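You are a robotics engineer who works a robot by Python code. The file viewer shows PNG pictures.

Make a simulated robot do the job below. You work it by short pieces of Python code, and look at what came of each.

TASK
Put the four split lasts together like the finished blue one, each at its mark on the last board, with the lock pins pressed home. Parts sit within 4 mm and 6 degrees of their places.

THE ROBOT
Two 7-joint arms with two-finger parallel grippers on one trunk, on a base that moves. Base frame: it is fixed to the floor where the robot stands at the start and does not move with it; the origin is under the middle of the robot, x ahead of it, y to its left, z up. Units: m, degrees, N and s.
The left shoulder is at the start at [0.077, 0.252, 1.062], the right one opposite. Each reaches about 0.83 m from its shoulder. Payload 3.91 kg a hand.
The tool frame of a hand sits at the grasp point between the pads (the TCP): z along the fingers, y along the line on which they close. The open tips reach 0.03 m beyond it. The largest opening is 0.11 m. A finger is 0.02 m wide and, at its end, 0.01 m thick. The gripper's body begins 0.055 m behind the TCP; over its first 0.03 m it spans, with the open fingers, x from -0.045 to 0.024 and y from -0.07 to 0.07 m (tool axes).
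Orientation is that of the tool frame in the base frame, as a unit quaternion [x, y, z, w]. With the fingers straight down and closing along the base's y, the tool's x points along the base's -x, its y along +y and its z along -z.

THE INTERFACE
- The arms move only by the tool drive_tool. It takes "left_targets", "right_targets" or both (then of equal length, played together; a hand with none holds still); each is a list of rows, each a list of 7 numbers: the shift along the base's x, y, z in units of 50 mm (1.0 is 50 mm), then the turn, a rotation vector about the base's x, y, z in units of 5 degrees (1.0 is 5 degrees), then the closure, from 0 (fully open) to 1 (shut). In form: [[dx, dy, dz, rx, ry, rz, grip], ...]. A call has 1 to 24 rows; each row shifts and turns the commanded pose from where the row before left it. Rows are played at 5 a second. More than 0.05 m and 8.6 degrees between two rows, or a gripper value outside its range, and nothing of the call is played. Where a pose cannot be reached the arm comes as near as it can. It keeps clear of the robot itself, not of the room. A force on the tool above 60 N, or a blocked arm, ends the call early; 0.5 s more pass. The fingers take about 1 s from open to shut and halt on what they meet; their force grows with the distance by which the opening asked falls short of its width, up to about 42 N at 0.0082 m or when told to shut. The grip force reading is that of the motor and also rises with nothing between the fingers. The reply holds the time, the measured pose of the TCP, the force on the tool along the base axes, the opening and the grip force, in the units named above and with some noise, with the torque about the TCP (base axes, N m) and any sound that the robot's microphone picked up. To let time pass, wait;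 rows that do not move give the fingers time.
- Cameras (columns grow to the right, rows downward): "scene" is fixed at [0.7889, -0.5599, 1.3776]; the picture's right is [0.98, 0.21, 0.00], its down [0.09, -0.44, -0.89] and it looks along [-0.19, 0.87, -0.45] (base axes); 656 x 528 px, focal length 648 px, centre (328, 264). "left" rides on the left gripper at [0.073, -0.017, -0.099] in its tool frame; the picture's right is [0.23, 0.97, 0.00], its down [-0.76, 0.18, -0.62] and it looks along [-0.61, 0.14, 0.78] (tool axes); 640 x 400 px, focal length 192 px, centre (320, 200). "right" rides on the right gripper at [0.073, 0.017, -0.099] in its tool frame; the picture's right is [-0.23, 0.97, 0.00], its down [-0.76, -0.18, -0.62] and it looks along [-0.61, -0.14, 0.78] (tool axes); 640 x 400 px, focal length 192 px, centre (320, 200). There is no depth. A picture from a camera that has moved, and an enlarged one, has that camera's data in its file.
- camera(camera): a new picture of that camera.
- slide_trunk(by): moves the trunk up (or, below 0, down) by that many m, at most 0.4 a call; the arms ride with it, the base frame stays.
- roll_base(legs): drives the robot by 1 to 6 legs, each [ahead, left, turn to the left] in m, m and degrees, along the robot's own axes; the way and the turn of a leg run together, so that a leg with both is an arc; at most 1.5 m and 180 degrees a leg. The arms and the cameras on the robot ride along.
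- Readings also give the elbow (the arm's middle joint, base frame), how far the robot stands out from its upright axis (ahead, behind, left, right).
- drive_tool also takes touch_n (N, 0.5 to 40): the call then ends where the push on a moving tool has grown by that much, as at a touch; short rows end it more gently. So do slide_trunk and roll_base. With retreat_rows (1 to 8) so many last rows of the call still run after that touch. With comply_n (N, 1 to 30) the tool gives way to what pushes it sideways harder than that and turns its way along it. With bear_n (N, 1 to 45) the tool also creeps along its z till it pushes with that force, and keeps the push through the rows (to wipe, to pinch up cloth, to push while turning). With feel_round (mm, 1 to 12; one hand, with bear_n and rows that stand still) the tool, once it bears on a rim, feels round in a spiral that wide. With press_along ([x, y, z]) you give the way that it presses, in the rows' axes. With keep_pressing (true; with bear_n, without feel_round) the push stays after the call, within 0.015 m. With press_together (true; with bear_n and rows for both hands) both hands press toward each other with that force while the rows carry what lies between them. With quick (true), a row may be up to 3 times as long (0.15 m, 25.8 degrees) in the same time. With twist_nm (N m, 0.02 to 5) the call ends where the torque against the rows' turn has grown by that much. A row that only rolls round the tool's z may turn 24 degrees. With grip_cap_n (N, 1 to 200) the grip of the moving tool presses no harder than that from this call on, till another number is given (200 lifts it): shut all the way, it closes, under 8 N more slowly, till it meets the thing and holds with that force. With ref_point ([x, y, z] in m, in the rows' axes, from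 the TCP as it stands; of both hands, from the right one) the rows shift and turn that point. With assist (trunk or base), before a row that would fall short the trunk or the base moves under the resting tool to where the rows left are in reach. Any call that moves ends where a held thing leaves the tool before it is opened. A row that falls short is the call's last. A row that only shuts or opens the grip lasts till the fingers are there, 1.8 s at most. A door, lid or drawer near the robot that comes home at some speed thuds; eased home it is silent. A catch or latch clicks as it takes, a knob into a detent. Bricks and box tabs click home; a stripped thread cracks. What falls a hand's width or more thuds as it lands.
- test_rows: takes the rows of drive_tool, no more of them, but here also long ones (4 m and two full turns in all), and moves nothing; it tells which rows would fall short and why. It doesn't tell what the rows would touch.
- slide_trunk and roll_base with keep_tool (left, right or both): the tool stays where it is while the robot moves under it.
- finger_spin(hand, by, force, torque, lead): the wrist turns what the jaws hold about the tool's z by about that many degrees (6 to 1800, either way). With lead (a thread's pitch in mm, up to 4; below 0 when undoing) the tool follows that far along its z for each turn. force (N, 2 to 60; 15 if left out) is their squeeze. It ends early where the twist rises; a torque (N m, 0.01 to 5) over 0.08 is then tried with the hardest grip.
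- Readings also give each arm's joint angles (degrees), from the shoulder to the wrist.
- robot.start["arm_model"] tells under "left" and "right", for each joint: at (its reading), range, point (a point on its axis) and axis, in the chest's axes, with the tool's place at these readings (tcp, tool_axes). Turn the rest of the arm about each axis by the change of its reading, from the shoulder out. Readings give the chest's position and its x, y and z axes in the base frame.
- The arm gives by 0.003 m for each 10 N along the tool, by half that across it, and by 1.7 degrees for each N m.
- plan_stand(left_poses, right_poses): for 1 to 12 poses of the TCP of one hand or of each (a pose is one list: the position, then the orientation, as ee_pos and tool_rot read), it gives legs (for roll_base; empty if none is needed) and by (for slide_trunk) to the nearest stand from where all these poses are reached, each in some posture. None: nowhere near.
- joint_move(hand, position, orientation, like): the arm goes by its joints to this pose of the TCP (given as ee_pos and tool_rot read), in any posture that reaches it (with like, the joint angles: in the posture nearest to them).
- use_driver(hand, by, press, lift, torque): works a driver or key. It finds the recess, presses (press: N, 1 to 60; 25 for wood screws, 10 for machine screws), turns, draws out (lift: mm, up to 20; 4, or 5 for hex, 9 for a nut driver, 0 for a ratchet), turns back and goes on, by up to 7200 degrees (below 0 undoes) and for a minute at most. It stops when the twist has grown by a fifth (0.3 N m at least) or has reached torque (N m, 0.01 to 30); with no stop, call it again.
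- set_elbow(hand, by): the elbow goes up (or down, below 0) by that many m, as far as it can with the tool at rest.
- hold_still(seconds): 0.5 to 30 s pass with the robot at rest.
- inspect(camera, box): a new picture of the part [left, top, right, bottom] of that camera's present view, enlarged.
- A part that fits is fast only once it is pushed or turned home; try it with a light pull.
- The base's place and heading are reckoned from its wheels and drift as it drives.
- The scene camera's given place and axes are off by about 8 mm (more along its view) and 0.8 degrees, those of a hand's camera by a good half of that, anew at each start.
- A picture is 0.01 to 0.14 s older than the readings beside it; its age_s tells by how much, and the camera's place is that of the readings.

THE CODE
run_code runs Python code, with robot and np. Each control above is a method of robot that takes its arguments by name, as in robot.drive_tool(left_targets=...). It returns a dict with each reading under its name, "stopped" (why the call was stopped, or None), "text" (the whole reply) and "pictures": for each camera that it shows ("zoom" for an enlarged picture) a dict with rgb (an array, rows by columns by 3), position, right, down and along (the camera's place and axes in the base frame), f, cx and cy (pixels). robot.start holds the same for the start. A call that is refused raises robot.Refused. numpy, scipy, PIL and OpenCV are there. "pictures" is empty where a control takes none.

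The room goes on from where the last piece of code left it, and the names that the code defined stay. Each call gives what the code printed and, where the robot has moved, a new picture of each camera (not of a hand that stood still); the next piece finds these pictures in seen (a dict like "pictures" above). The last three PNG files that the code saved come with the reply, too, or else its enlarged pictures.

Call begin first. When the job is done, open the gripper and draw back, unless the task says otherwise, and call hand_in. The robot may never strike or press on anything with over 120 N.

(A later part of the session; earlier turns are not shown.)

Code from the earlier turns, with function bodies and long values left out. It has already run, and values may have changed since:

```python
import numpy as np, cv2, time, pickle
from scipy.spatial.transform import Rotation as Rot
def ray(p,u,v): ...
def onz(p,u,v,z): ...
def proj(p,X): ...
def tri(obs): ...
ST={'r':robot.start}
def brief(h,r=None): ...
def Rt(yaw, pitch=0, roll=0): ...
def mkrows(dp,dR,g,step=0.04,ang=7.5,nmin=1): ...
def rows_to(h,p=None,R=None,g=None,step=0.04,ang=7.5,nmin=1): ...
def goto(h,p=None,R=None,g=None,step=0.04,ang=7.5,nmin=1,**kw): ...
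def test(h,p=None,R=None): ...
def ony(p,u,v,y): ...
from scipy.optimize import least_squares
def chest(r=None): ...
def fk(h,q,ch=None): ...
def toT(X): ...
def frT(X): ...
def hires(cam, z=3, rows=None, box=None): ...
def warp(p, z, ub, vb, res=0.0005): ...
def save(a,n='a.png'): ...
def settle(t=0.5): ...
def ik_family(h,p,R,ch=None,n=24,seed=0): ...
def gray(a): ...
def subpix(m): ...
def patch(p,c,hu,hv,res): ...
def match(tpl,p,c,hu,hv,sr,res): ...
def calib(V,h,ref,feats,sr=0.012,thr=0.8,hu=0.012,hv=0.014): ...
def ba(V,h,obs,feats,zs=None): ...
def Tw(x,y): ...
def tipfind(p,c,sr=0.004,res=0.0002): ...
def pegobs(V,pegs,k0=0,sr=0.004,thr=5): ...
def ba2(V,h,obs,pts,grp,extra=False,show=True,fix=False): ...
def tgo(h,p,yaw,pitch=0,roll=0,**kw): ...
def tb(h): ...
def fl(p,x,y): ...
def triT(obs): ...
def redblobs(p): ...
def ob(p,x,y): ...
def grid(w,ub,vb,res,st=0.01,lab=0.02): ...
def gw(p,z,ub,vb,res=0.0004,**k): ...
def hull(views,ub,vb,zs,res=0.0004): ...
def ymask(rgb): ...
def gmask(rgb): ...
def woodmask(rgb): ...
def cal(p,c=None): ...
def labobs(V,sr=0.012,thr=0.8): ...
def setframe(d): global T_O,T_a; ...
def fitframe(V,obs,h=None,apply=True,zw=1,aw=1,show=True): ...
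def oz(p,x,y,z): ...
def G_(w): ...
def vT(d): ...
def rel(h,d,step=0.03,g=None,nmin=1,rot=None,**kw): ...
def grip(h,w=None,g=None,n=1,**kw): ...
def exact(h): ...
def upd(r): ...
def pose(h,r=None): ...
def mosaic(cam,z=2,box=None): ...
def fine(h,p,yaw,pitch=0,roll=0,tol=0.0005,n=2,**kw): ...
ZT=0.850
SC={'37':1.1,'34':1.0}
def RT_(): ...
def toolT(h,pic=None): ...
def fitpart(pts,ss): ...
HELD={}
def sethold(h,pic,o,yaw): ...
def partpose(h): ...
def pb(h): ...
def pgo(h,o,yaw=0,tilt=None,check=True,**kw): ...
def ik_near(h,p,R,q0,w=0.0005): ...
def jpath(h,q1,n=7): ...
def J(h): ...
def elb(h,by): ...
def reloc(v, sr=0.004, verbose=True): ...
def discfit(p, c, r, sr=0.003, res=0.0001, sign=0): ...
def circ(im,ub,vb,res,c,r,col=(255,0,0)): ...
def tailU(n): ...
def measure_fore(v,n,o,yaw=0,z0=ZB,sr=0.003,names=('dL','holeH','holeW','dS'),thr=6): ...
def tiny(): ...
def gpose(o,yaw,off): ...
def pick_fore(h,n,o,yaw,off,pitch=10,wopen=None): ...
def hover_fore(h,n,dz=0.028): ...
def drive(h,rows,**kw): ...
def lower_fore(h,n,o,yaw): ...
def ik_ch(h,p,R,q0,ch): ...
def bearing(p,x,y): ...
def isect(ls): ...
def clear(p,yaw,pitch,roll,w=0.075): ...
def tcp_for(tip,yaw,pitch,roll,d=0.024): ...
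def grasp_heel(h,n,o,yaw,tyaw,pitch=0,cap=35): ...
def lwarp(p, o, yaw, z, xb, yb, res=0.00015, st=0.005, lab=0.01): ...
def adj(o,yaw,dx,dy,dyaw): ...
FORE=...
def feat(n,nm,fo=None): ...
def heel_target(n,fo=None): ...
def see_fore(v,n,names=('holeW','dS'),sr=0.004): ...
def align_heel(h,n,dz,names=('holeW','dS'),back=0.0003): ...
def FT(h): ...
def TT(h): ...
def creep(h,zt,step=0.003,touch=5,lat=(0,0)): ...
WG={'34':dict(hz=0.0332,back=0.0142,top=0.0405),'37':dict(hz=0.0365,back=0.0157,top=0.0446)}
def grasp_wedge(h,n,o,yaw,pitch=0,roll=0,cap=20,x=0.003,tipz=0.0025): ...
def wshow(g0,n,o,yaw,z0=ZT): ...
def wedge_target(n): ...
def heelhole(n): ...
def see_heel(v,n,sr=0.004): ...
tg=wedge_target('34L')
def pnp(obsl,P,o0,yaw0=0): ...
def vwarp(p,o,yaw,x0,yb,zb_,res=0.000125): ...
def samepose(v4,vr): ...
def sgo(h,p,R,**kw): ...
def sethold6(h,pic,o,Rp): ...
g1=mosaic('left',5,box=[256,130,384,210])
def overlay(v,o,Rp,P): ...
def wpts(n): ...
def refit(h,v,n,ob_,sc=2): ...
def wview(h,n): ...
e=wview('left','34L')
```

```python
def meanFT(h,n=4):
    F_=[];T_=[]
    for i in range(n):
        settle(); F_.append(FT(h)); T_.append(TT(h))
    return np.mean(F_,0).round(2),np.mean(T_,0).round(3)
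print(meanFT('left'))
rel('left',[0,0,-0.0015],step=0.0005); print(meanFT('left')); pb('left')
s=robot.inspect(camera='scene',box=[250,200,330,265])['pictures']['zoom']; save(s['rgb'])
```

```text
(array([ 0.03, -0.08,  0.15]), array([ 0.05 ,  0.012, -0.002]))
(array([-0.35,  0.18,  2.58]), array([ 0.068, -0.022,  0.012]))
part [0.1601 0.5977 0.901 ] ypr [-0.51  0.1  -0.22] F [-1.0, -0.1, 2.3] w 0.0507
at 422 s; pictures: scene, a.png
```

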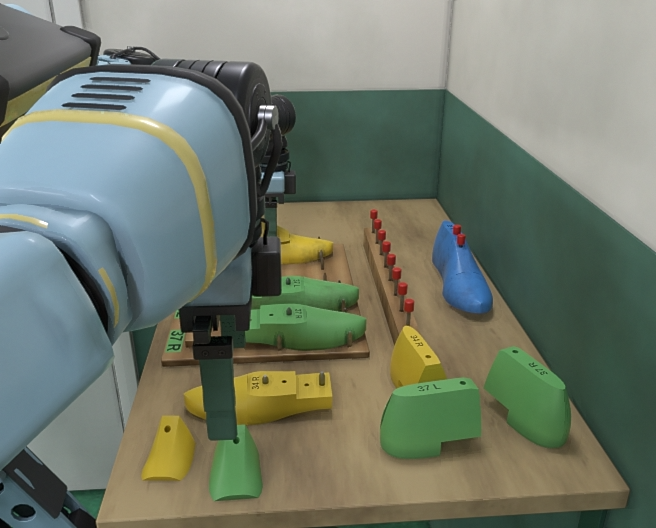

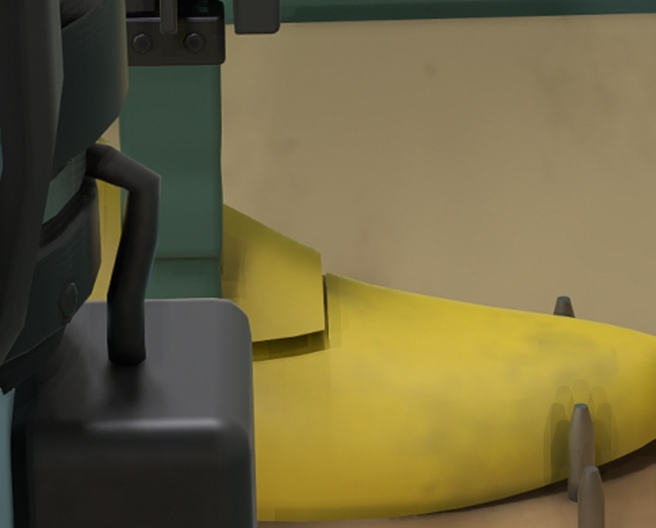

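```python
rel('left',[0,0,0.0012]); grip('left',0.056); grip('left',0.064,n=2); tb('left')
rel('left',[0,0,0.045],step=0.01)
tgo('left',[0.225,0.615,0.985],0,0); settle(); Wa=reloc(mosaic('left',2)); Wa4=samepose(mosaic('left',4,box=[240,0,400,200]),Wa)
print(discfit(Wa4,heelhole('34L'),0.0038)); print(discfit(Wa4,wedge_target('34L')+[0,0,0.034],0.0038)); print(toT(Wa['position']))
s=robot.inspect(camera='scene',box=[250,200,330,265])['pictures']['zoom']
save(np.hstack([Wa4['rgb'][:528],s['rgb']]))
```

```text
left [0.1729 0.5974 0.9304] yaw 0.9 z [-0.02  -0.026 -0.999] F [-0.5, -0.3, 1.0] w 0.0646 gf 0.1 elb [-0.08  0.77  1.16] 
left [0.225  0.6145 0.9842] yaw 0.0 z [ 0.002  0.    -1.   ] F [0.2, -0.9, -0.9] w 0.0646 gf 0.1 elb [-0.05  0.76  1.15] 
reloc n 8 [1.5 0.5 0.4] [ 0.15  0.31 -0.16] rms 0.16
(array([0.1313, 0.5999, 0.9395]), np.float64(7.8624125329428765), np.float64(0.0038), array([330.6345,   3.7342]))
(array([0.1597, 0.6   , 0.9305]), np.float64(13.117761500371088), np.float64(0.0035719999999999997), array([287.4505, 263.3304]))
[0.1492 0.6015 1.0786]
at 427 s; pictures: scene, left, a.png
```

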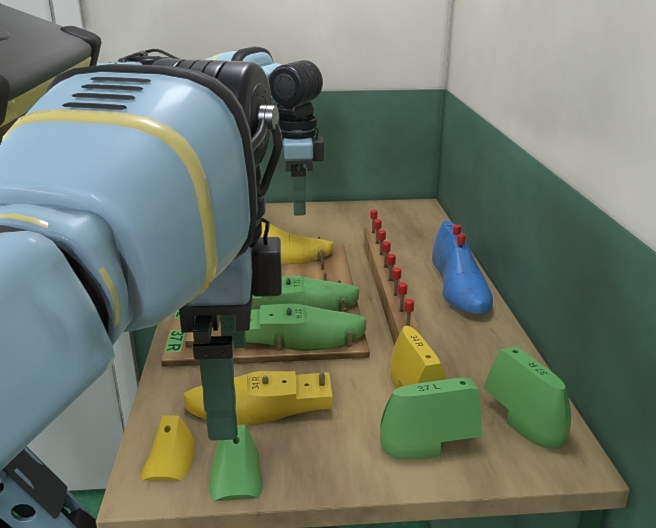

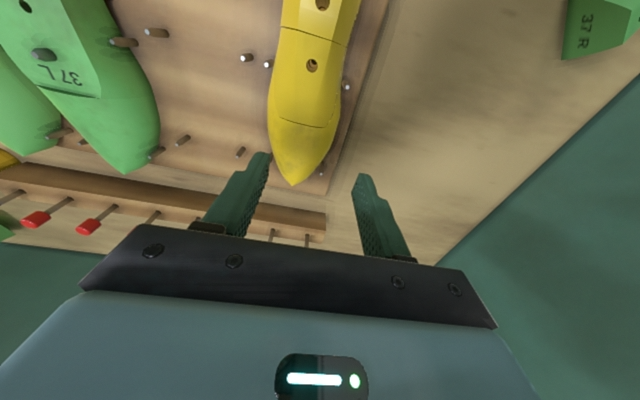

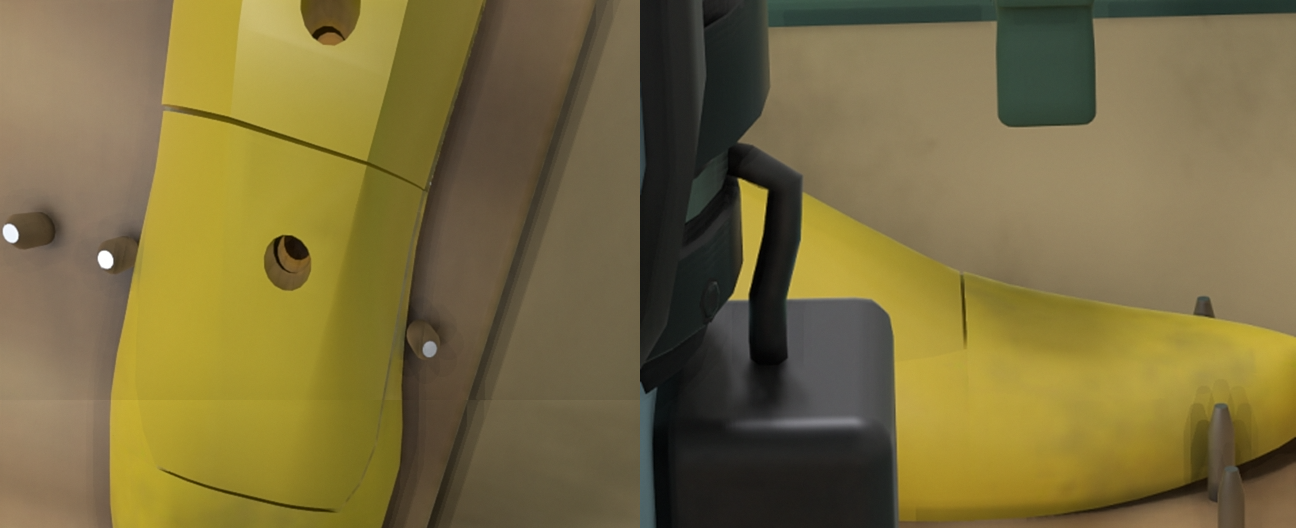

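```python
tgo('left',[0.075,0.76,0.96],0,0,g=G_(0.072)); settle(); K3=mosaic('left',2); print(toT(cal(K3)['position']))
a=gw(K3,0.85,[-0.03,0.03],[0.70,0.84],0.00015,st=0.005,lab=0.01)
tgo('left',[0.10,0.78,0.97],60,-10); tgo('left',[0.09,0.805,0.95],134.5,-15); settle(); print(J('left'),clear([0.075,0.828,0.885],134.5,-15,0))
K4=mosaic('left',4,box=[240,50,400,250]); o,yaw=[0.0799,0.8235],134.5
b=np.hstack([lwarp(K4,o,yaw,ZT+z,[-0.025,0.025],[-0.035,0.035],0.00015) for z in (0.0374,0)])
save(np.vstack([a[:,:934],b[:,:934]]))
```

```text
left [0.0761 0.7606 0.9612] yaw 0.0 z [ 0.004  0.002 -1.   ] F [0.0, 0.2, 0.7] w 0.0724 gf 0.0 elb [-0.22  0.77  1.26] 
[-0.001   0.7462  1.0545]
left [0.0989 0.7807 0.9699] yaw 59.9 z [ 0.085  0.144 -0.986] F [-0.7, -0.3, 0.4] w 0.0724 gf 0.0 elb [-0.21  0.77  1.26] 
left [0.0911 0.8051 0.9492] yaw 134.6 z [-0.184  0.189 -0.965] F [-0.4, 0.3, -0.4] w 0.0724 gf 0.1 elb [-0.17  0.77  1.23] 
[71.2, 101.3, -67.7, 106.6, 82.6, -83.9, 143.3] ('front 0.351 left 0.019 lowbody 0.932', array([-0.18,  0.18, -0.97]))
at 434 s; pictures: scene, left, a.png
```

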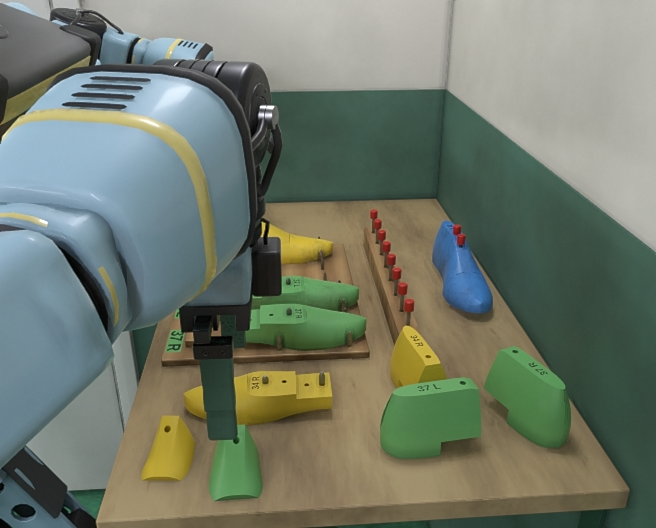

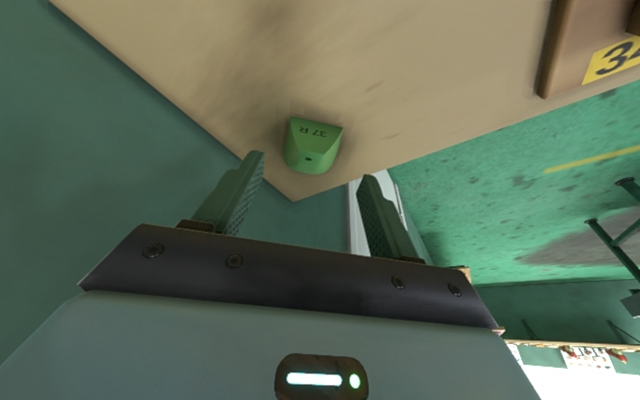

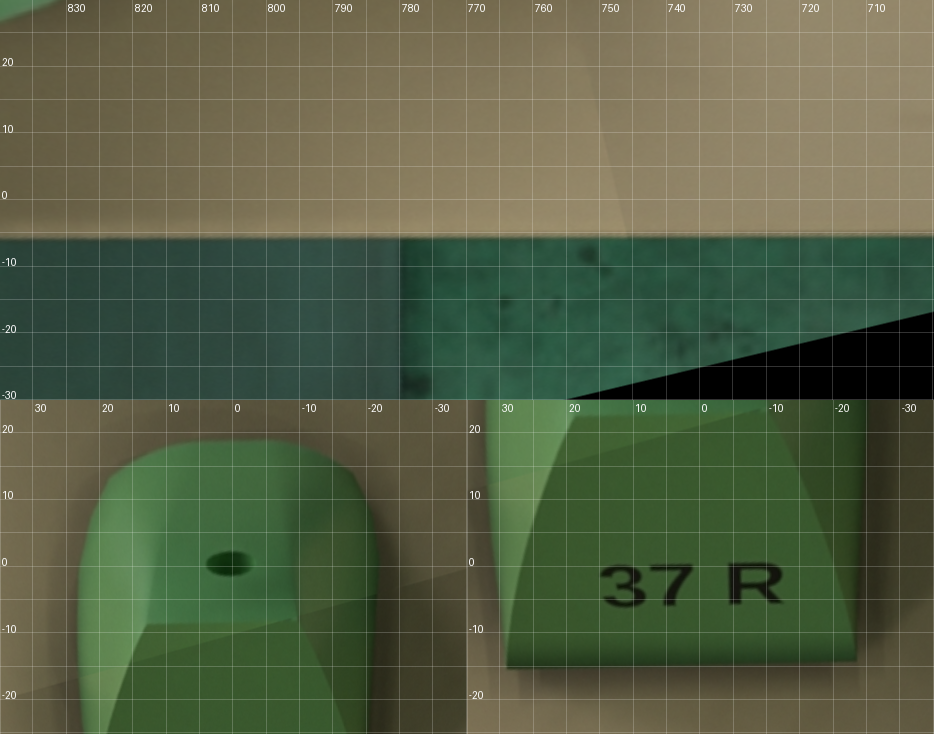

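```python
TIP=0.0325
def drag_grasp(h,n,o,yaw,pitch=0,x=0.010,cap=7,z=0.002):
    k=SC[n[:2]]; sg=1 if n[2]=='R' else -1
    tip=gpose([o[0],o[1],ZT],yaw,[x,sg*0.0027*k,z+0.01*abs(np.sin(np.radians(pitch)))]); p=tcp_for(tip,yaw,pitch,0,TIP)
    fine(h,p+[0,0,0.04],yaw,pitch)
    r=goto(h,frT(p+[0,0,0.005]),step=0.005,touch_n=3)
    if r['stopped']: return None
    r=goto(h,frT(p),step=0.001,touch_n=3)
    if r['stopped']: return None
    grip(h,0.062*k); grip(h,g=1.0,grip_cap_n=cap); grip(h,g=1.0,n=5); tb(h)
    g0=mosaic(h,4,box=[240,50,400,250]); sethold(h,g0,[o[0],o[1],ZT],yaw); return g0
def slide_to(h,o,yaw,nseg=1,step=0.006,ang=4):
    o0,R0_=partpose(h); y0=R0_.as_euler('ZYX',degrees=True)[0]; dy=(yaw-y0+180)%360-180
    for t in np.linspace(0,1,nseg+1)[1:]:
        r=pgo(h,[o0[0]+(o[0]-o0[0])*t,o0[1]+(o[1]-o0[1])*t,ZT],y0+dy*t,step=step,ang=ang,touch_n=6)
        if r is None or r['stopped']: return False
    return True
o,yaw=adj(o,yaw,0.0007,0.0003,1.3)
g0=drag_grasp('left','37R',o,yaw,-15)
if g0 is not None:
    slide_to('left',[0.07,0.79],yaw); slide_to('left',[0.03,0.76],0,nseg=4); settle(); print(J('left')); tb('left')
    g1=mosaic('left',4,box=[240,50,400,250]); save(np.hstack([g0['rgb'],g1['rgb']]))
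```

```text
left [0.0756 0.8219 0.9256] yaw 136.0 z [-0.181  0.178 -0.967] F [0.4, 0.6, 0.2] w 0.0724 gf 0.1 elb [-0.18  0.77  1.23] 
left [0.0747 0.8233 0.8858] yaw 136.0 z [-0.182  0.177 -0.967] F [-0.4, -0.3, 0.1] w 0.053 gf 8.3 elb [-0.16  0.77  1.22] 
tcp in part [0.0029 0.0038 0.0361]
part [0.0708 0.791  0.8507] ypr [135.78  -0.    -0.06] F [0.2, 1.3, 3.0] w 0.0532
STOPPED stopped in row 6 (left hand): the force on the tool changed by as much as w
part [0.0671 0.7866 0.85  ] ypr [121.01  -0.19   0.07] F [0.4, 0.5, 0.0] w 0.0532
[66.6, 103.4, -75.9, 113.2, 75.7, -69.7, 138.4]
left [0.0627 0.7872 0.8866] yaw 121.2 z [-0.133  0.219 -0.967] F [0.3, 0.0, -0.1] w 0.0532 gf 7.6 elb [-0.17  0.77  1.23]
at 446 s; pictures: scene, left, a.png
```

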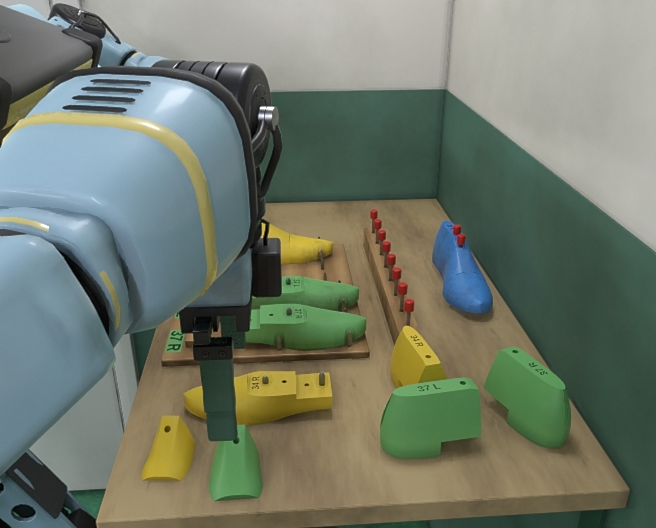

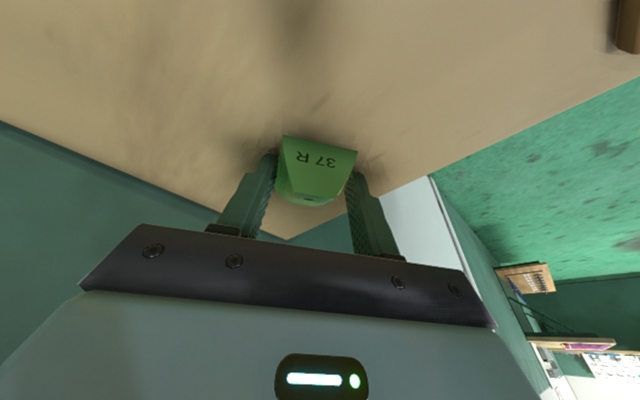

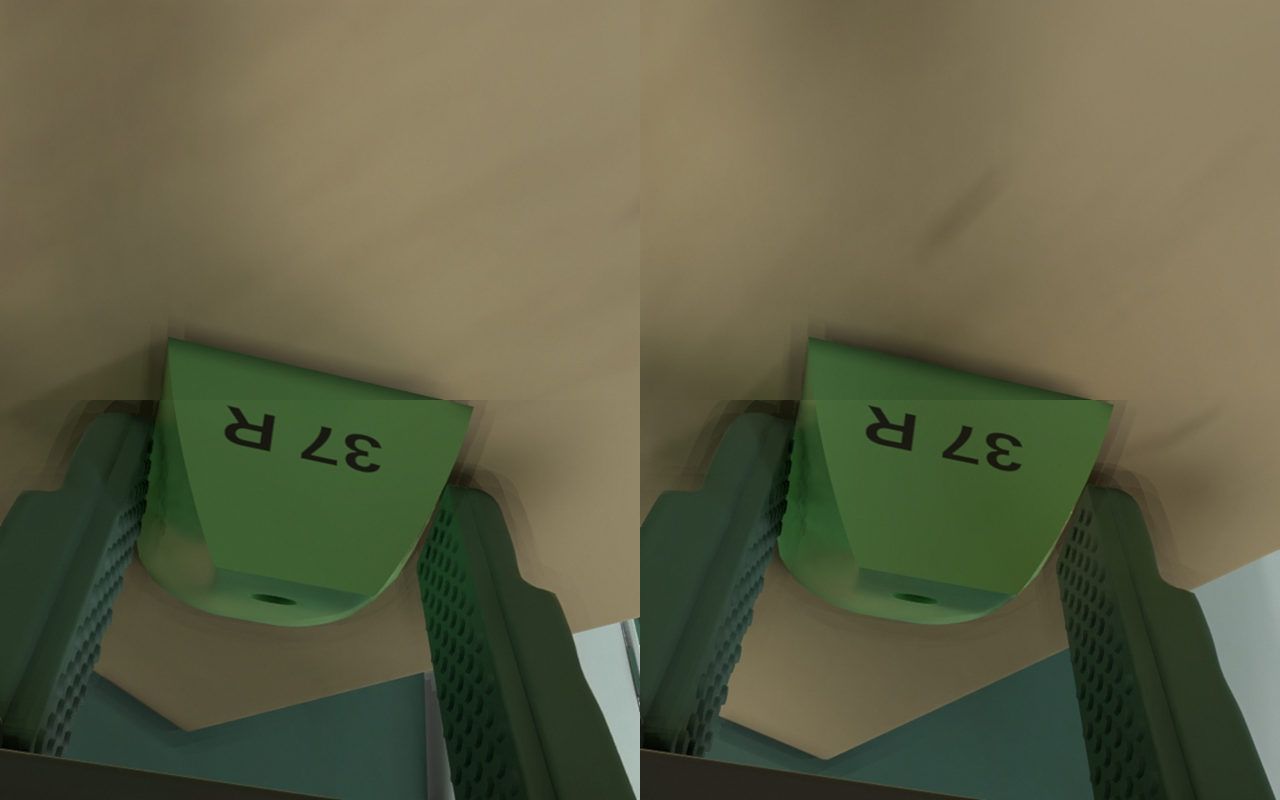

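```python
def slide_to(h,o,yaw,nseg=1,step=0.006,ang=4,dz=0.0015):
    o0,R0_=partpose(h); y0=R0_.as_euler('ZYX',degrees=True)[0]; dy=(yaw-y0+180)%360-180
    for t in np.linspace(0,1,nseg+1)[1:]:
        r=pgo(h,[o0[0]+(o[0]-o0[0])*t,o0[1]+(o[1]-o0[1])*t,ZT+dz],y0+dy*t,step=step,ang=ang,touch_n=6)
        if r is None or r['stopped']: return False
    return True
rel('left',[0,0,0.0015]); settle(); pb('left')
slide_to('left',[0.025,0.76],0,nseg=4); settle(); print(J('left')); tb('left')
g1=mosaic('left',4,box=[240,50,400,250]); save(np.hstack([g0['rgb'],g1['rgb']])[200:])
```

```text
part [0.0679 0.7873 0.8514] ypr [120.99  -0.15  -0.02] F [0.2, -0.7, -0.7] w 0.0532
part [0.0567 0.7805 0.8522] ypr [90.93 -0.17  0.01] F [-0.3, 0.9, -0.9] w 0.0532
part [0.0462 0.7732 0.8524] ypr [60.3   0.22  0.07] F [0.2, 0.1, -0.7] w 0.0532
part [0.0352 0.7683 0.8517] ypr [30.54 -0.    0.19] F [-0.8, 0.2, -0.8] w 0.0528
part [0.0254 0.7597 0.8515] ypr [-0.12 -0.23 -0.33] F [0.1, -0.8, 0.7] w 0.0527
[51.9, 119.7, -81.5, 121.5, 89.3, -23.0, 5.8]
left [0.0278 0.7629 0.8883] yaw 0.1 z [ 0.259 -0.001 -0.966] F [-0.8, 0.4, 2.9] w 0.0527 gf 7.0 elb [-0.21  0.75  1.31]
at 456 s; pictures: scene, left, a.png
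```

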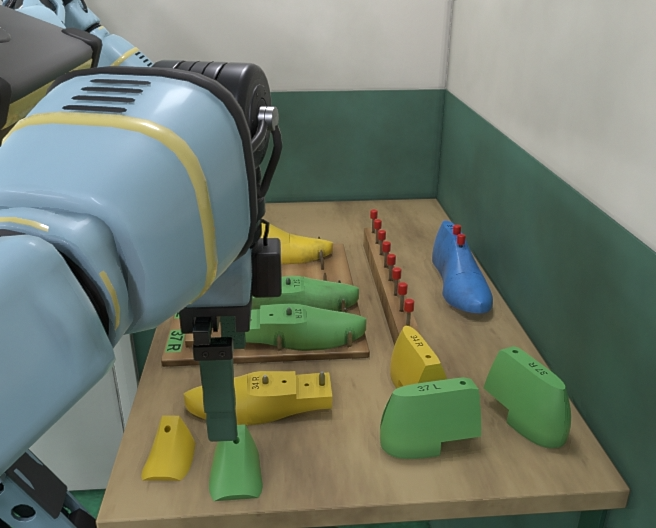

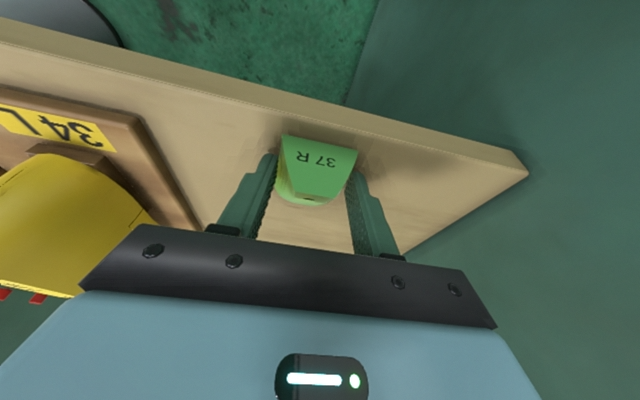

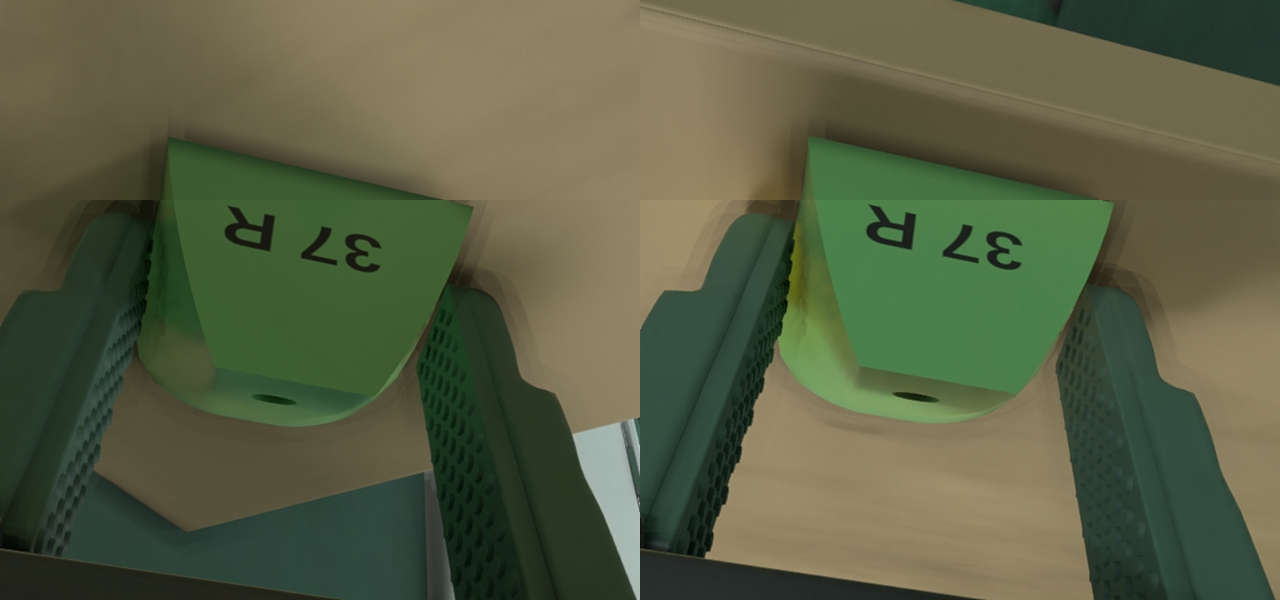

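```python
o_,Rp=partpose('left')
save(lwarp(g1,[o_[0],o_[1]],0,ZT+0.0005,[-0.05,0.0],[-0.035,0.035],0.00015),'b.png')
rel('left',[0,0,0.001]); r=rel('left',[-0.0040-o_[0],0,0],step=0.004,touch_n=5); settle(); pb('left')
g2=mosaic('left',4,box=[240,50,400,250]); o_,Rp=partpose('left')
save(np.hstack([gw(g2,ZT,[-0.04,0.01],[0.72,0.80],0.00015,st=0.005,lab=0.01),cv2.resize(g2['rgb'],(267,334))[:334]]),'a.png')
```

```text
part [-0.003   0.7582  0.8511] ypr [-0.11 -0.15 -0.22] F [0.2, 0.4, -1.1] w 0.0527
at 458 s; pictures: scene, left, b.png, a.png
```

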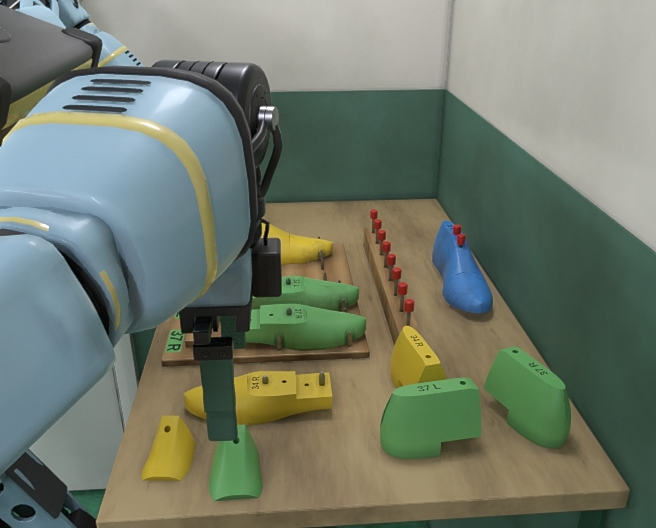

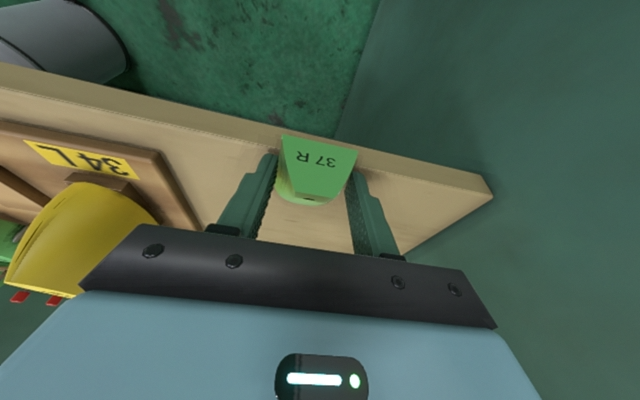

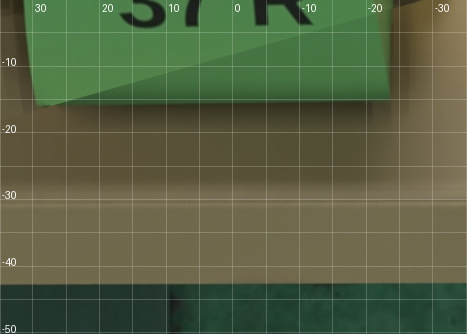

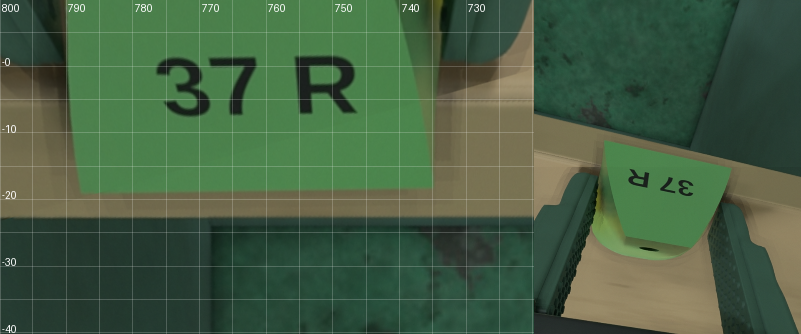

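```python
rel('left',[0,0,-0.001]); grip('left',0.058); grip('left',0.068,n=2)
rel('left',[0,0,0.03],step=0.01)
fine('left',[-0.0175,0.7612,0.905],0.7,0); settle(); print(J('left'))
g2=mosaic('left',4,box=[240,50,400,250])
a=gw(g2,ZT,[-0.04,0.01],[0.72,0.80],0.00015,st=0.005,lab=0.01)
r=goto('left',frT([-0.0175,0.7612,0.886]),step=0.004,touch_n=2.5); r=goto('left',frT([-0.0175,0.7612,0.8803]),step=0.001,touch_n=2.5); tb('left')
g3=mosaic('left',4,box=[240,50,400,250])
save(np.hstack([a,gw(g3,ZT,[-0.04,0.01],[0.72,0.80],0.00015,st=0.005,lab=0.01)]))
```

```text
left [-0.0175  0.7602  0.9055] yaw 0.7 z [-0.    -0.003 -1.   ] F [-0.1, -0.6, 1.2] w 0.0677 gf 0.0 elb [-0.21  0.74  1.34] 
[47.6, 123.4, -76.2, 123.4, 96.7, -37.7, 2.3]
left [-0.0166  0.7612  0.8805] yaw 0.7 z [ 0.    -0.002 -1.   ] F [-0.1, 0.1, -0.1] w 0.0677 gf 0.0 elb [-0.2   0.75  1.32]
at 467 s; pictures: scene, left, a.png
```

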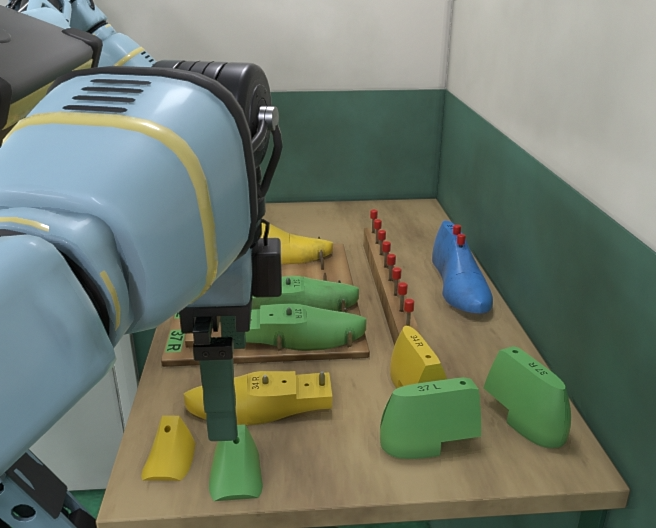

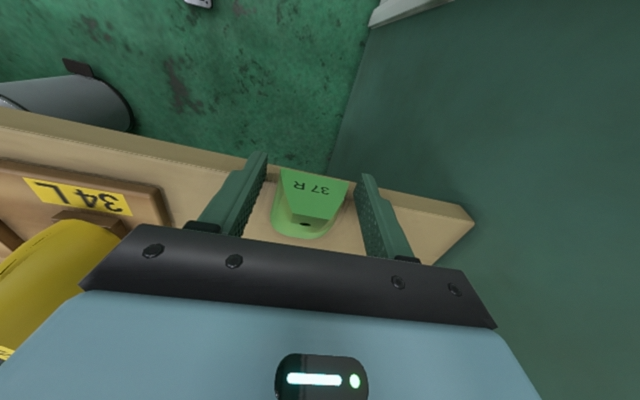

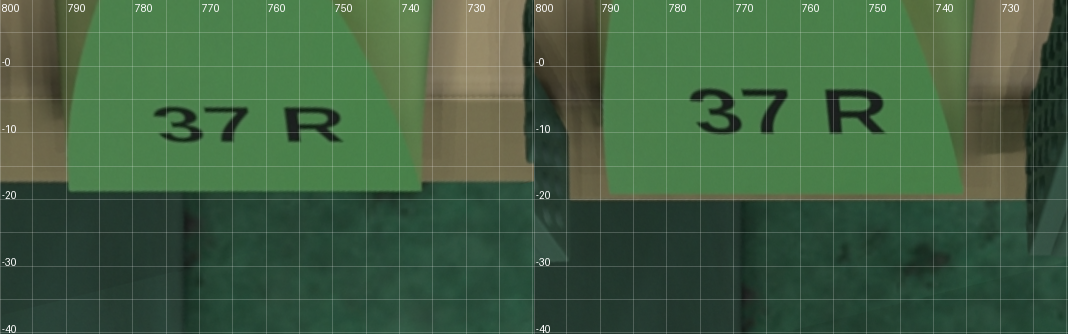

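```python
rel('left',[0,0.001,0]); grip('left',0.060); grip('left',g=1.0,grip_cap_n=22); grip('left',g=1.0,n=3); tb('left')
g0=mosaic('left',5,box=[256,150,384,230])
rel('left',[0,0,0.004],step=0.001); settle(1); tb('left')
g1=mosaic('left',5,box=[256,150,384,230]); 
sethold6('left',g0,[-0.0188+0.0156,0.7621-0.0026,ZT],Rot.identity())
save(np.hstack([g0['rgb'],overlay(g1,*partpose('left'),wpts('37R'))]))
```

```text
left [-0.0171  0.761   0.8803] yaw 0.7 z [ 0.001 -0.002 -1.   ] F [-0.3, -0.4, 0.5] w 0.052 gf 20.3 elb [-0.2   0.74  1.32] 
left [-0.0172  0.7617  0.8838] yaw 0.7 z [ 0.    -0.001 -1.   ] F [-0.3, -0.3, -0.2] w 0.052 gf 20.5 elb [-0.2   0.74  1.32] 
tcp in part [-0.0139  0.0016  0.0303] [ 0.7211 -0.0382 -0.0977]
br [122.9  92.4]; bl [464.3 165.5]; tr [184.4 321.1]; tl [369.8 354.3]; hole [246.1 378.3]; fr [ 91.1 391.1]; fl [320. 429.];
at 471 s; pictures: scene, left, a.png
```

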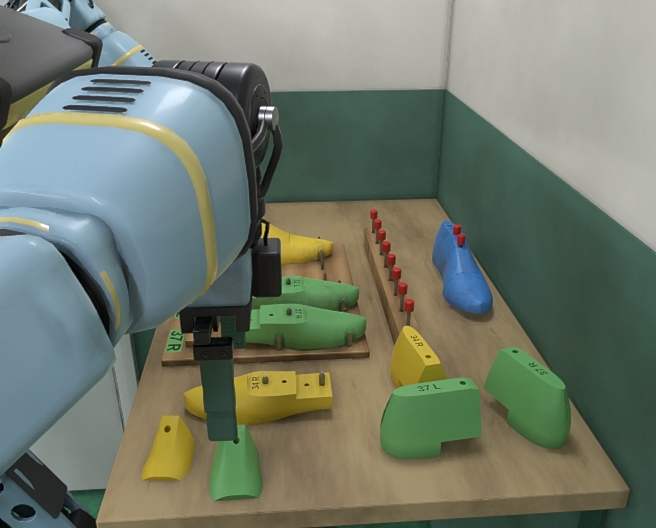

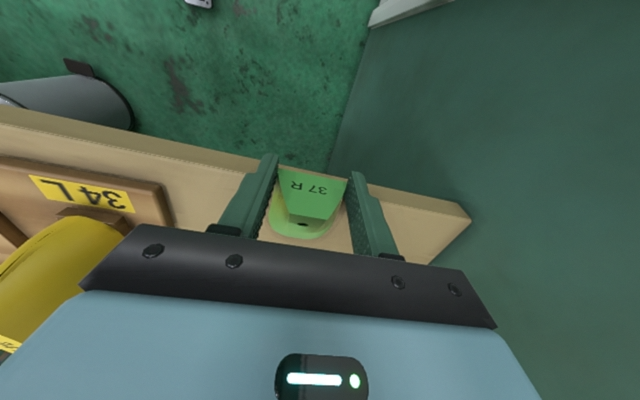

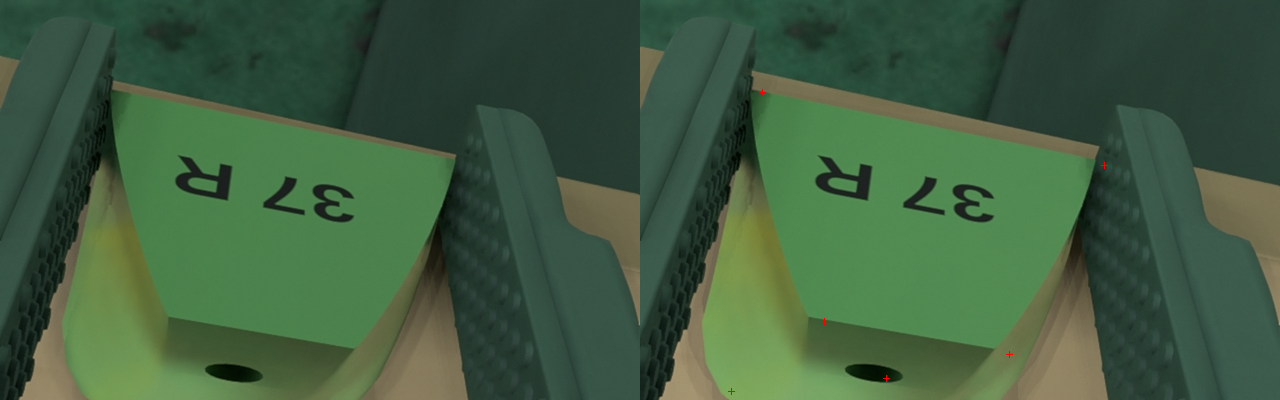

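```python
refit('left',g1,'37R',dict(br=(112,89),bl=(455,160),tr=(168,316),tl=(355,349),hole=(233.5,373)),sc=1)
HELD['leftpic']=g1
rel('left',[0.02,0,0.012],step=0.006); rel('left',[0.06,0,0.02],step=0.015); tb('left'); print(J('left'))
for p in ([0.14,0.74,0.96],[0.21,0.70,0.99],[0.24,0.60,1.0],[0.22,0.45,0.99]):
    tgo('left',p,0,0,step=0.025); print(J('left'))
tiny()
```

```text
change mm [-0.2421 -1.523  -0.2774] deg [0.5552 0.1117 0.2553] res px [-0.1 -0.3  0.1  0.1  0.2 -0.1 -0.3 -0.3  0.2  0.6]
tcp in part [-0.0137  0.0034  0.0306] [ 0.1666 -0.1494 -0.353 ]
left [0.0631 0.761  0.9169] yaw 0.7 z [ 0.    -0.002 -1.   ] F [0.1, 0.5, -0.8] w 0.052 gf 20.3 elb [-0.18  0.75  1.3 ] 
[46.1, 114.1, -61.3, 115.7, 98.0, -50.6, 6.5]
left [0.1391 0.7394 0.9588] yaw 0.3 z [-0.002 -0.003 -1.   ] F [0.0, -0.1, -0.4] w 0.052 gf 20.3 elb [-0.15  0.77  1.26] 
[45.3, 103.9, -42.3, 110.2, 96.6, -69.3, 11.9]
left [0.2097 0.7011 0.9907] yaw -0.2 z [-0.003  0.006 -1.   ] F [-0.1, 0.5, -1.0] w 0.052 gf 20.2 elb [-0.09  0.77  1.15] 
[51.9, 81.3, -26.2, 104.2, 83.6, -96.6, 18.1]
left [0.2408 0.5991 1.0001] yaw -0.2 z [ 0.005 -0.002 -1.   ] F [-0.3, -0.1, -1.1] w 0.052 gf 20.4 elb [-0.02  0.74  1.11] 
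[68.7, 67.6, -37.7, 109.8, 79.4, -105.6, 33.8]
left [0.2202 0.4498 0.9887] yaw -0.1 z [-0.003  0.001 -1.   ] F [-0.1, -0.3, -1.5] w 0.052 gf 20.6 elb [0.05 0.7  1.11] 
[83.4, 54.7, -58.7, 121.1, 80.5, -104.9, 61.0]
at 480 s; pictures: scene, left, z.png
```

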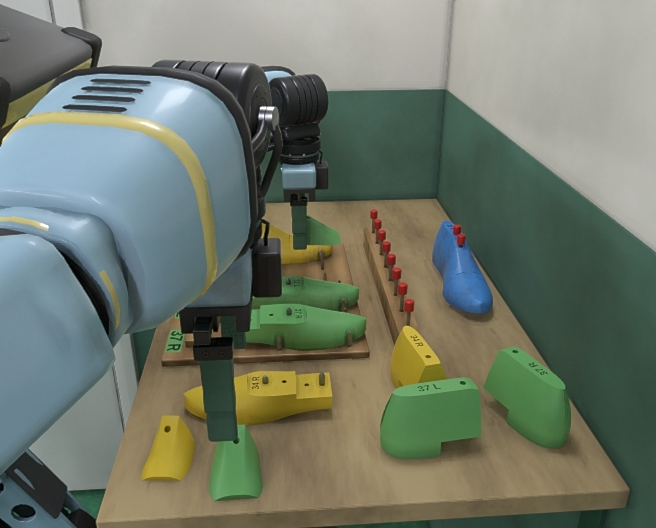

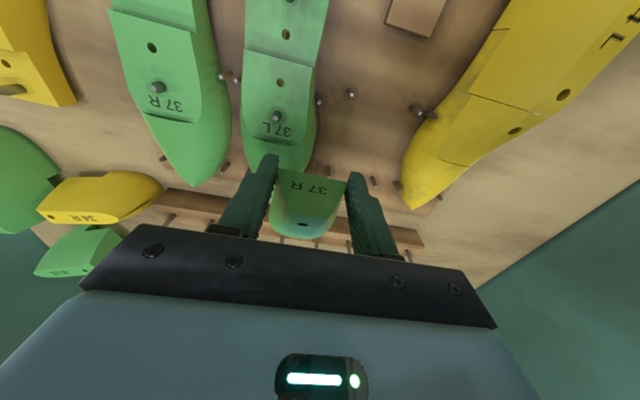

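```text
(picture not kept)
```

```python
def align_wedge_bare(h,n,dz):
    for i in range(4):
        v=mosaic(h,4,box=[240,0,400,200]); d=see_fore(v,n,('dL','holeH')); o,Rp=partpose(h)
        e=wedge_target(n)+d+[-0.0002,0,dz]-o; print('err',(e*1000).round(1),Rp.as_euler('ZYX',degrees=True).round(2))
        if np.linalg.norm(e[:2])<0.0007 or i==3: break
        rel(h,e*[0.85,0.85,1],step=0.002,touch_n=3); settle()
    oo=feat(n,'holeH')+d
    save(np.hstack([lwarp(v,oo,FORE[n][1],z,[-0.005,0.035],[-0.035,0.035],0.000125) for z in (feat(n,'holeW')[2],o[2])]))
tg=wedge_target('37R'); pgo('left',tg+[0,0,0.045],FORE['37R'][1]); print(J('left')); tb('left')
pgo('left',tg+[0,0,0.018],FORE['37R'][1],step=0.005,touch_n=3); settle()
align_wedge_bare('left','37R',0.014)
```

```text
part [0.1711 0.3169 0.947 ] ypr [ 0.43  0.15 -0.19] F [-0.4, -0.6, -0.2] w 0.052
[92.8, 38.3, -75.0, 129.6, 80.8, -101.1, 89.4]
left [0.1574 0.3203 0.9776] yaw 0.6 z [ 0.   -0.01 -1.  ] F [-0.4, -0.6, -0.2] w 0.052 gf 20.4 elb [0.12 0.62 1.11] 
part [0.1743 0.3161 0.9164] ypr [ 0.52 -0.18  0.16] F [0.9, -0.5, -0.5] w 0.052
   dL [-0. -1.  0.] 7.2
   holeH [ 0.1 -0.9  0. ] 5.2
err [-1.2 -0.7 -3.1] [ 0.5  -0.11  0.13]
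   dL [-0.1 -0.7  0. ] 7.3
   holeH [-0.  -0.6  0. ] 5.3
err [-0.1  0.2  0.2] [ 0.46 -0.12  0.11]
at 485 s; pictures: scene, left, a.png
```

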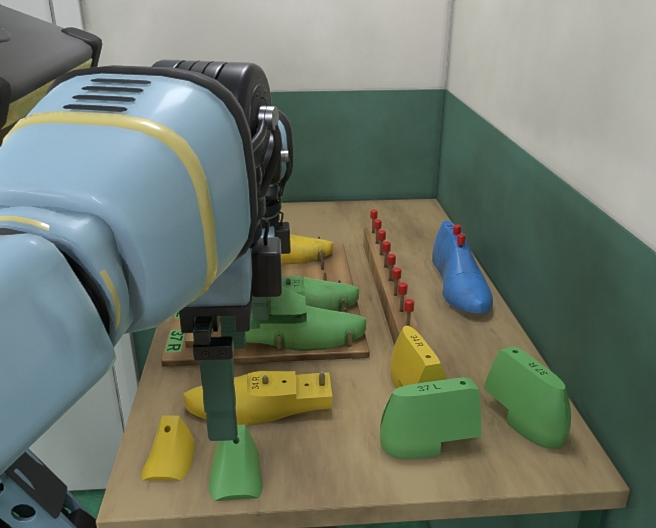

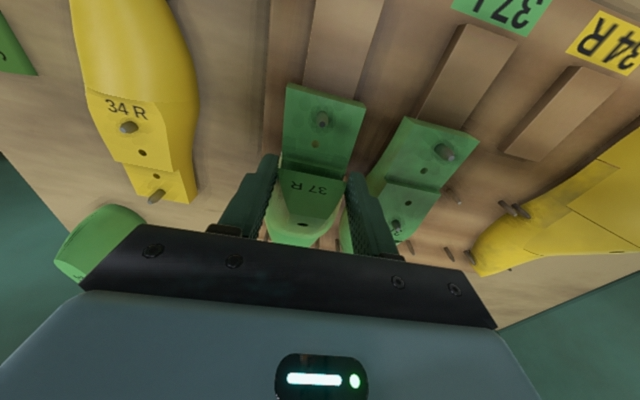

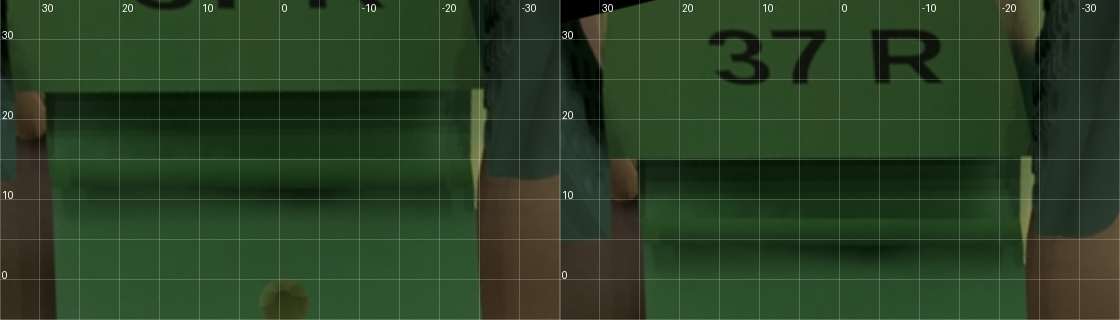

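```python
print(tg); creep('left',tg[2]-0.001,touch=4); settle(); print(FT('left')); pb('left')
s=robot.inspect(camera='scene',box=[250,275,340,347])['pictures']['zoom']; v=mosaic('left',5,box=[256,150,384,230])
save(np.hstack([v['rgb'],s['rgb'][60:460]]))
```

```text
[0.173  0.3163 0.8997]
   [172.5 315.2 911.3] F [ 0.6 -0.1 -0.3] T [ 0.01 -0.03  0.  ]
   [173.1 315.3 907.5] F [-0.5 -1.1 -1.4] T [-0.02 -0.01  0.  ]
   [173.3 316.5 905.2] F [ 0.3 -0.1 -0.7] T [-0.    0.06 -0.01]
   [172.8 316.3 903.4] F [-0.1 -0.7  1.9] T [ 0.07 -0.06  0.03]
STOPPED stopped in row 3 (left hand): the force on the tool changed by as much as w
   [172.3 315.8 903.3] F [0.4 0.2 0.7] T [0. 0. 0.]
[-0.7 -0.5  1.2]
part [0.1723 0.3158 0.9033] ypr [ 0.47 -0.16  0.12] F [-0.5, -0.7, 1.2] w 0.0519
at 490 s; pictures: scene, left, a.png
```

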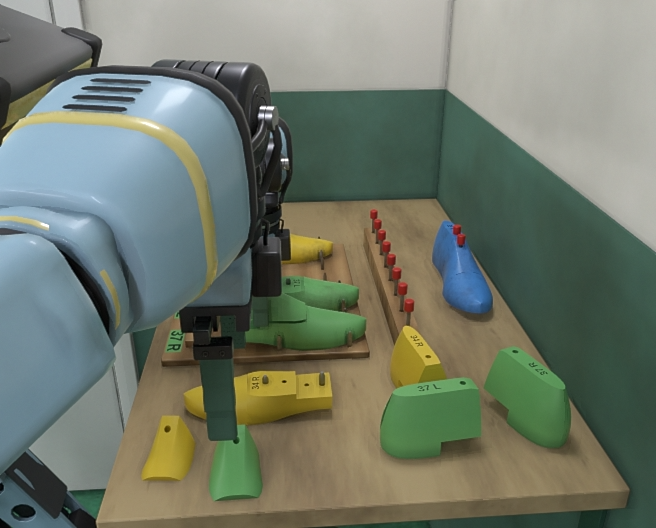

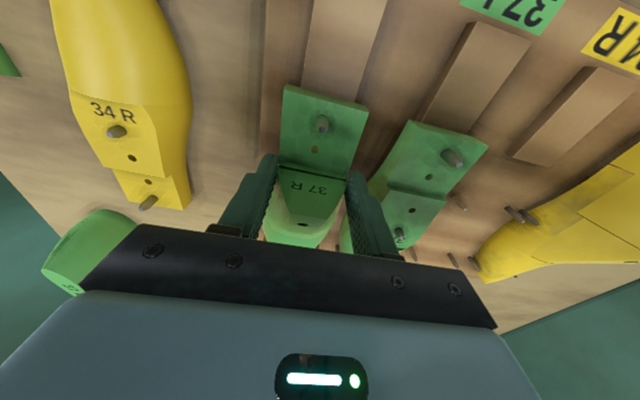

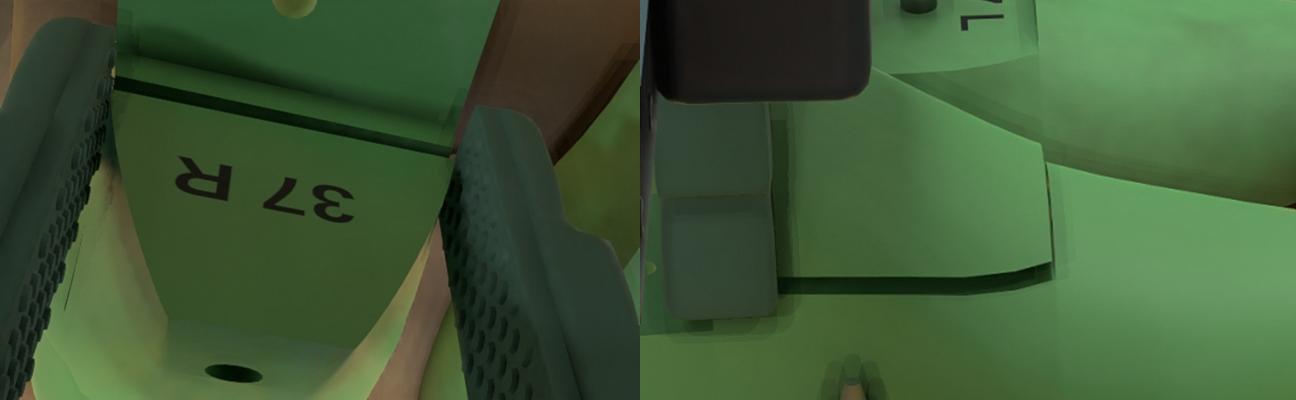

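```python
grip('left',0.057); grip('left',0.066,n=2); rel('left',[0,0,0.06],step=0.01,touch_n=4)
tgo('left',[0.20,0.33,1.0],0,8); settle(); v=reloc(mosaic('left',2)); o,y=measure_fore(v,'37R',FORE['37R'][0],names=('dL','holeH')); print(discfit(v,wedge_target('37R')+[0,0,0.0374],0.0038))
s=robot.inspect(camera='scene',box=[250,275,340,347])['pictures']['zoom']; save(s['rgb'][60:460])
tgo('left',[0.27,0.50,1.04],0,-20); tgo('left',[0.31,0.60,1.08],0,-60); print(J('left'))
elb('left',-0.25); tb('left'); print(ST['r']['stands out'])
```

```text
left [0.2007 0.3295 0.9997] yaw -0.1 z [-0.145 -0.    -0.989] F [0.3, 0.3, 0.1] w 0.0659 gf 0.1 elb [0.13 0.62 1.14] 
reloc n 10 [-0.2 -0.3 -1.8] [ 0.09 -0.09 -0.1 ] rms 0.70
   dL [0.1206 0.3161 0.9106] 17.3
   holeH [0.1417 0.3162 0.8926] 11.4
scale 0.9939387468616672 origin [0.1083 0.3161] yaw 0.10819519770417299
(array([0.172 , 0.3161, 0.9371]), np.float64(8.482910047878715), np.float64(0.003344), array([607.8158, 264.3622]))
left [0.2705 0.5    1.0394] yaw -0.3 z [ 0.345 -0.002 -0.939] F [0.0, 0.3, -0.2] w 0.0659 gf 0.1 elb [0.01 0.74 1.17] 
left [0.3088 0.5998 1.0814] yaw 0.0 z [ 0.869  0.001 -0.496] F [1.0, -1.0, 0.3] w 0.0659 gf 0.0 elb [-0.11  0.77  1.19] 
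[87.1, 89.3, -68.8, 128.8, 38.1, -46.8, 61.5]
  elbow [-0.11  0.77  1.17] [93.1, 90.7, -67.6, 130.2, 43.4, -49.0, 58.5]
left [0.3083 0.6001 1.0802] yaw 0.1 z [ 0.867  0.002 -0.498] F [-0.3, 0.9, -0.8] w 0.0659 gf 0.1 elb [-0.11  0.77  1.17] 
[0.535, 0.28, 0.653, 0.592]
at 502 s; pictures: scene, left, a.png
```

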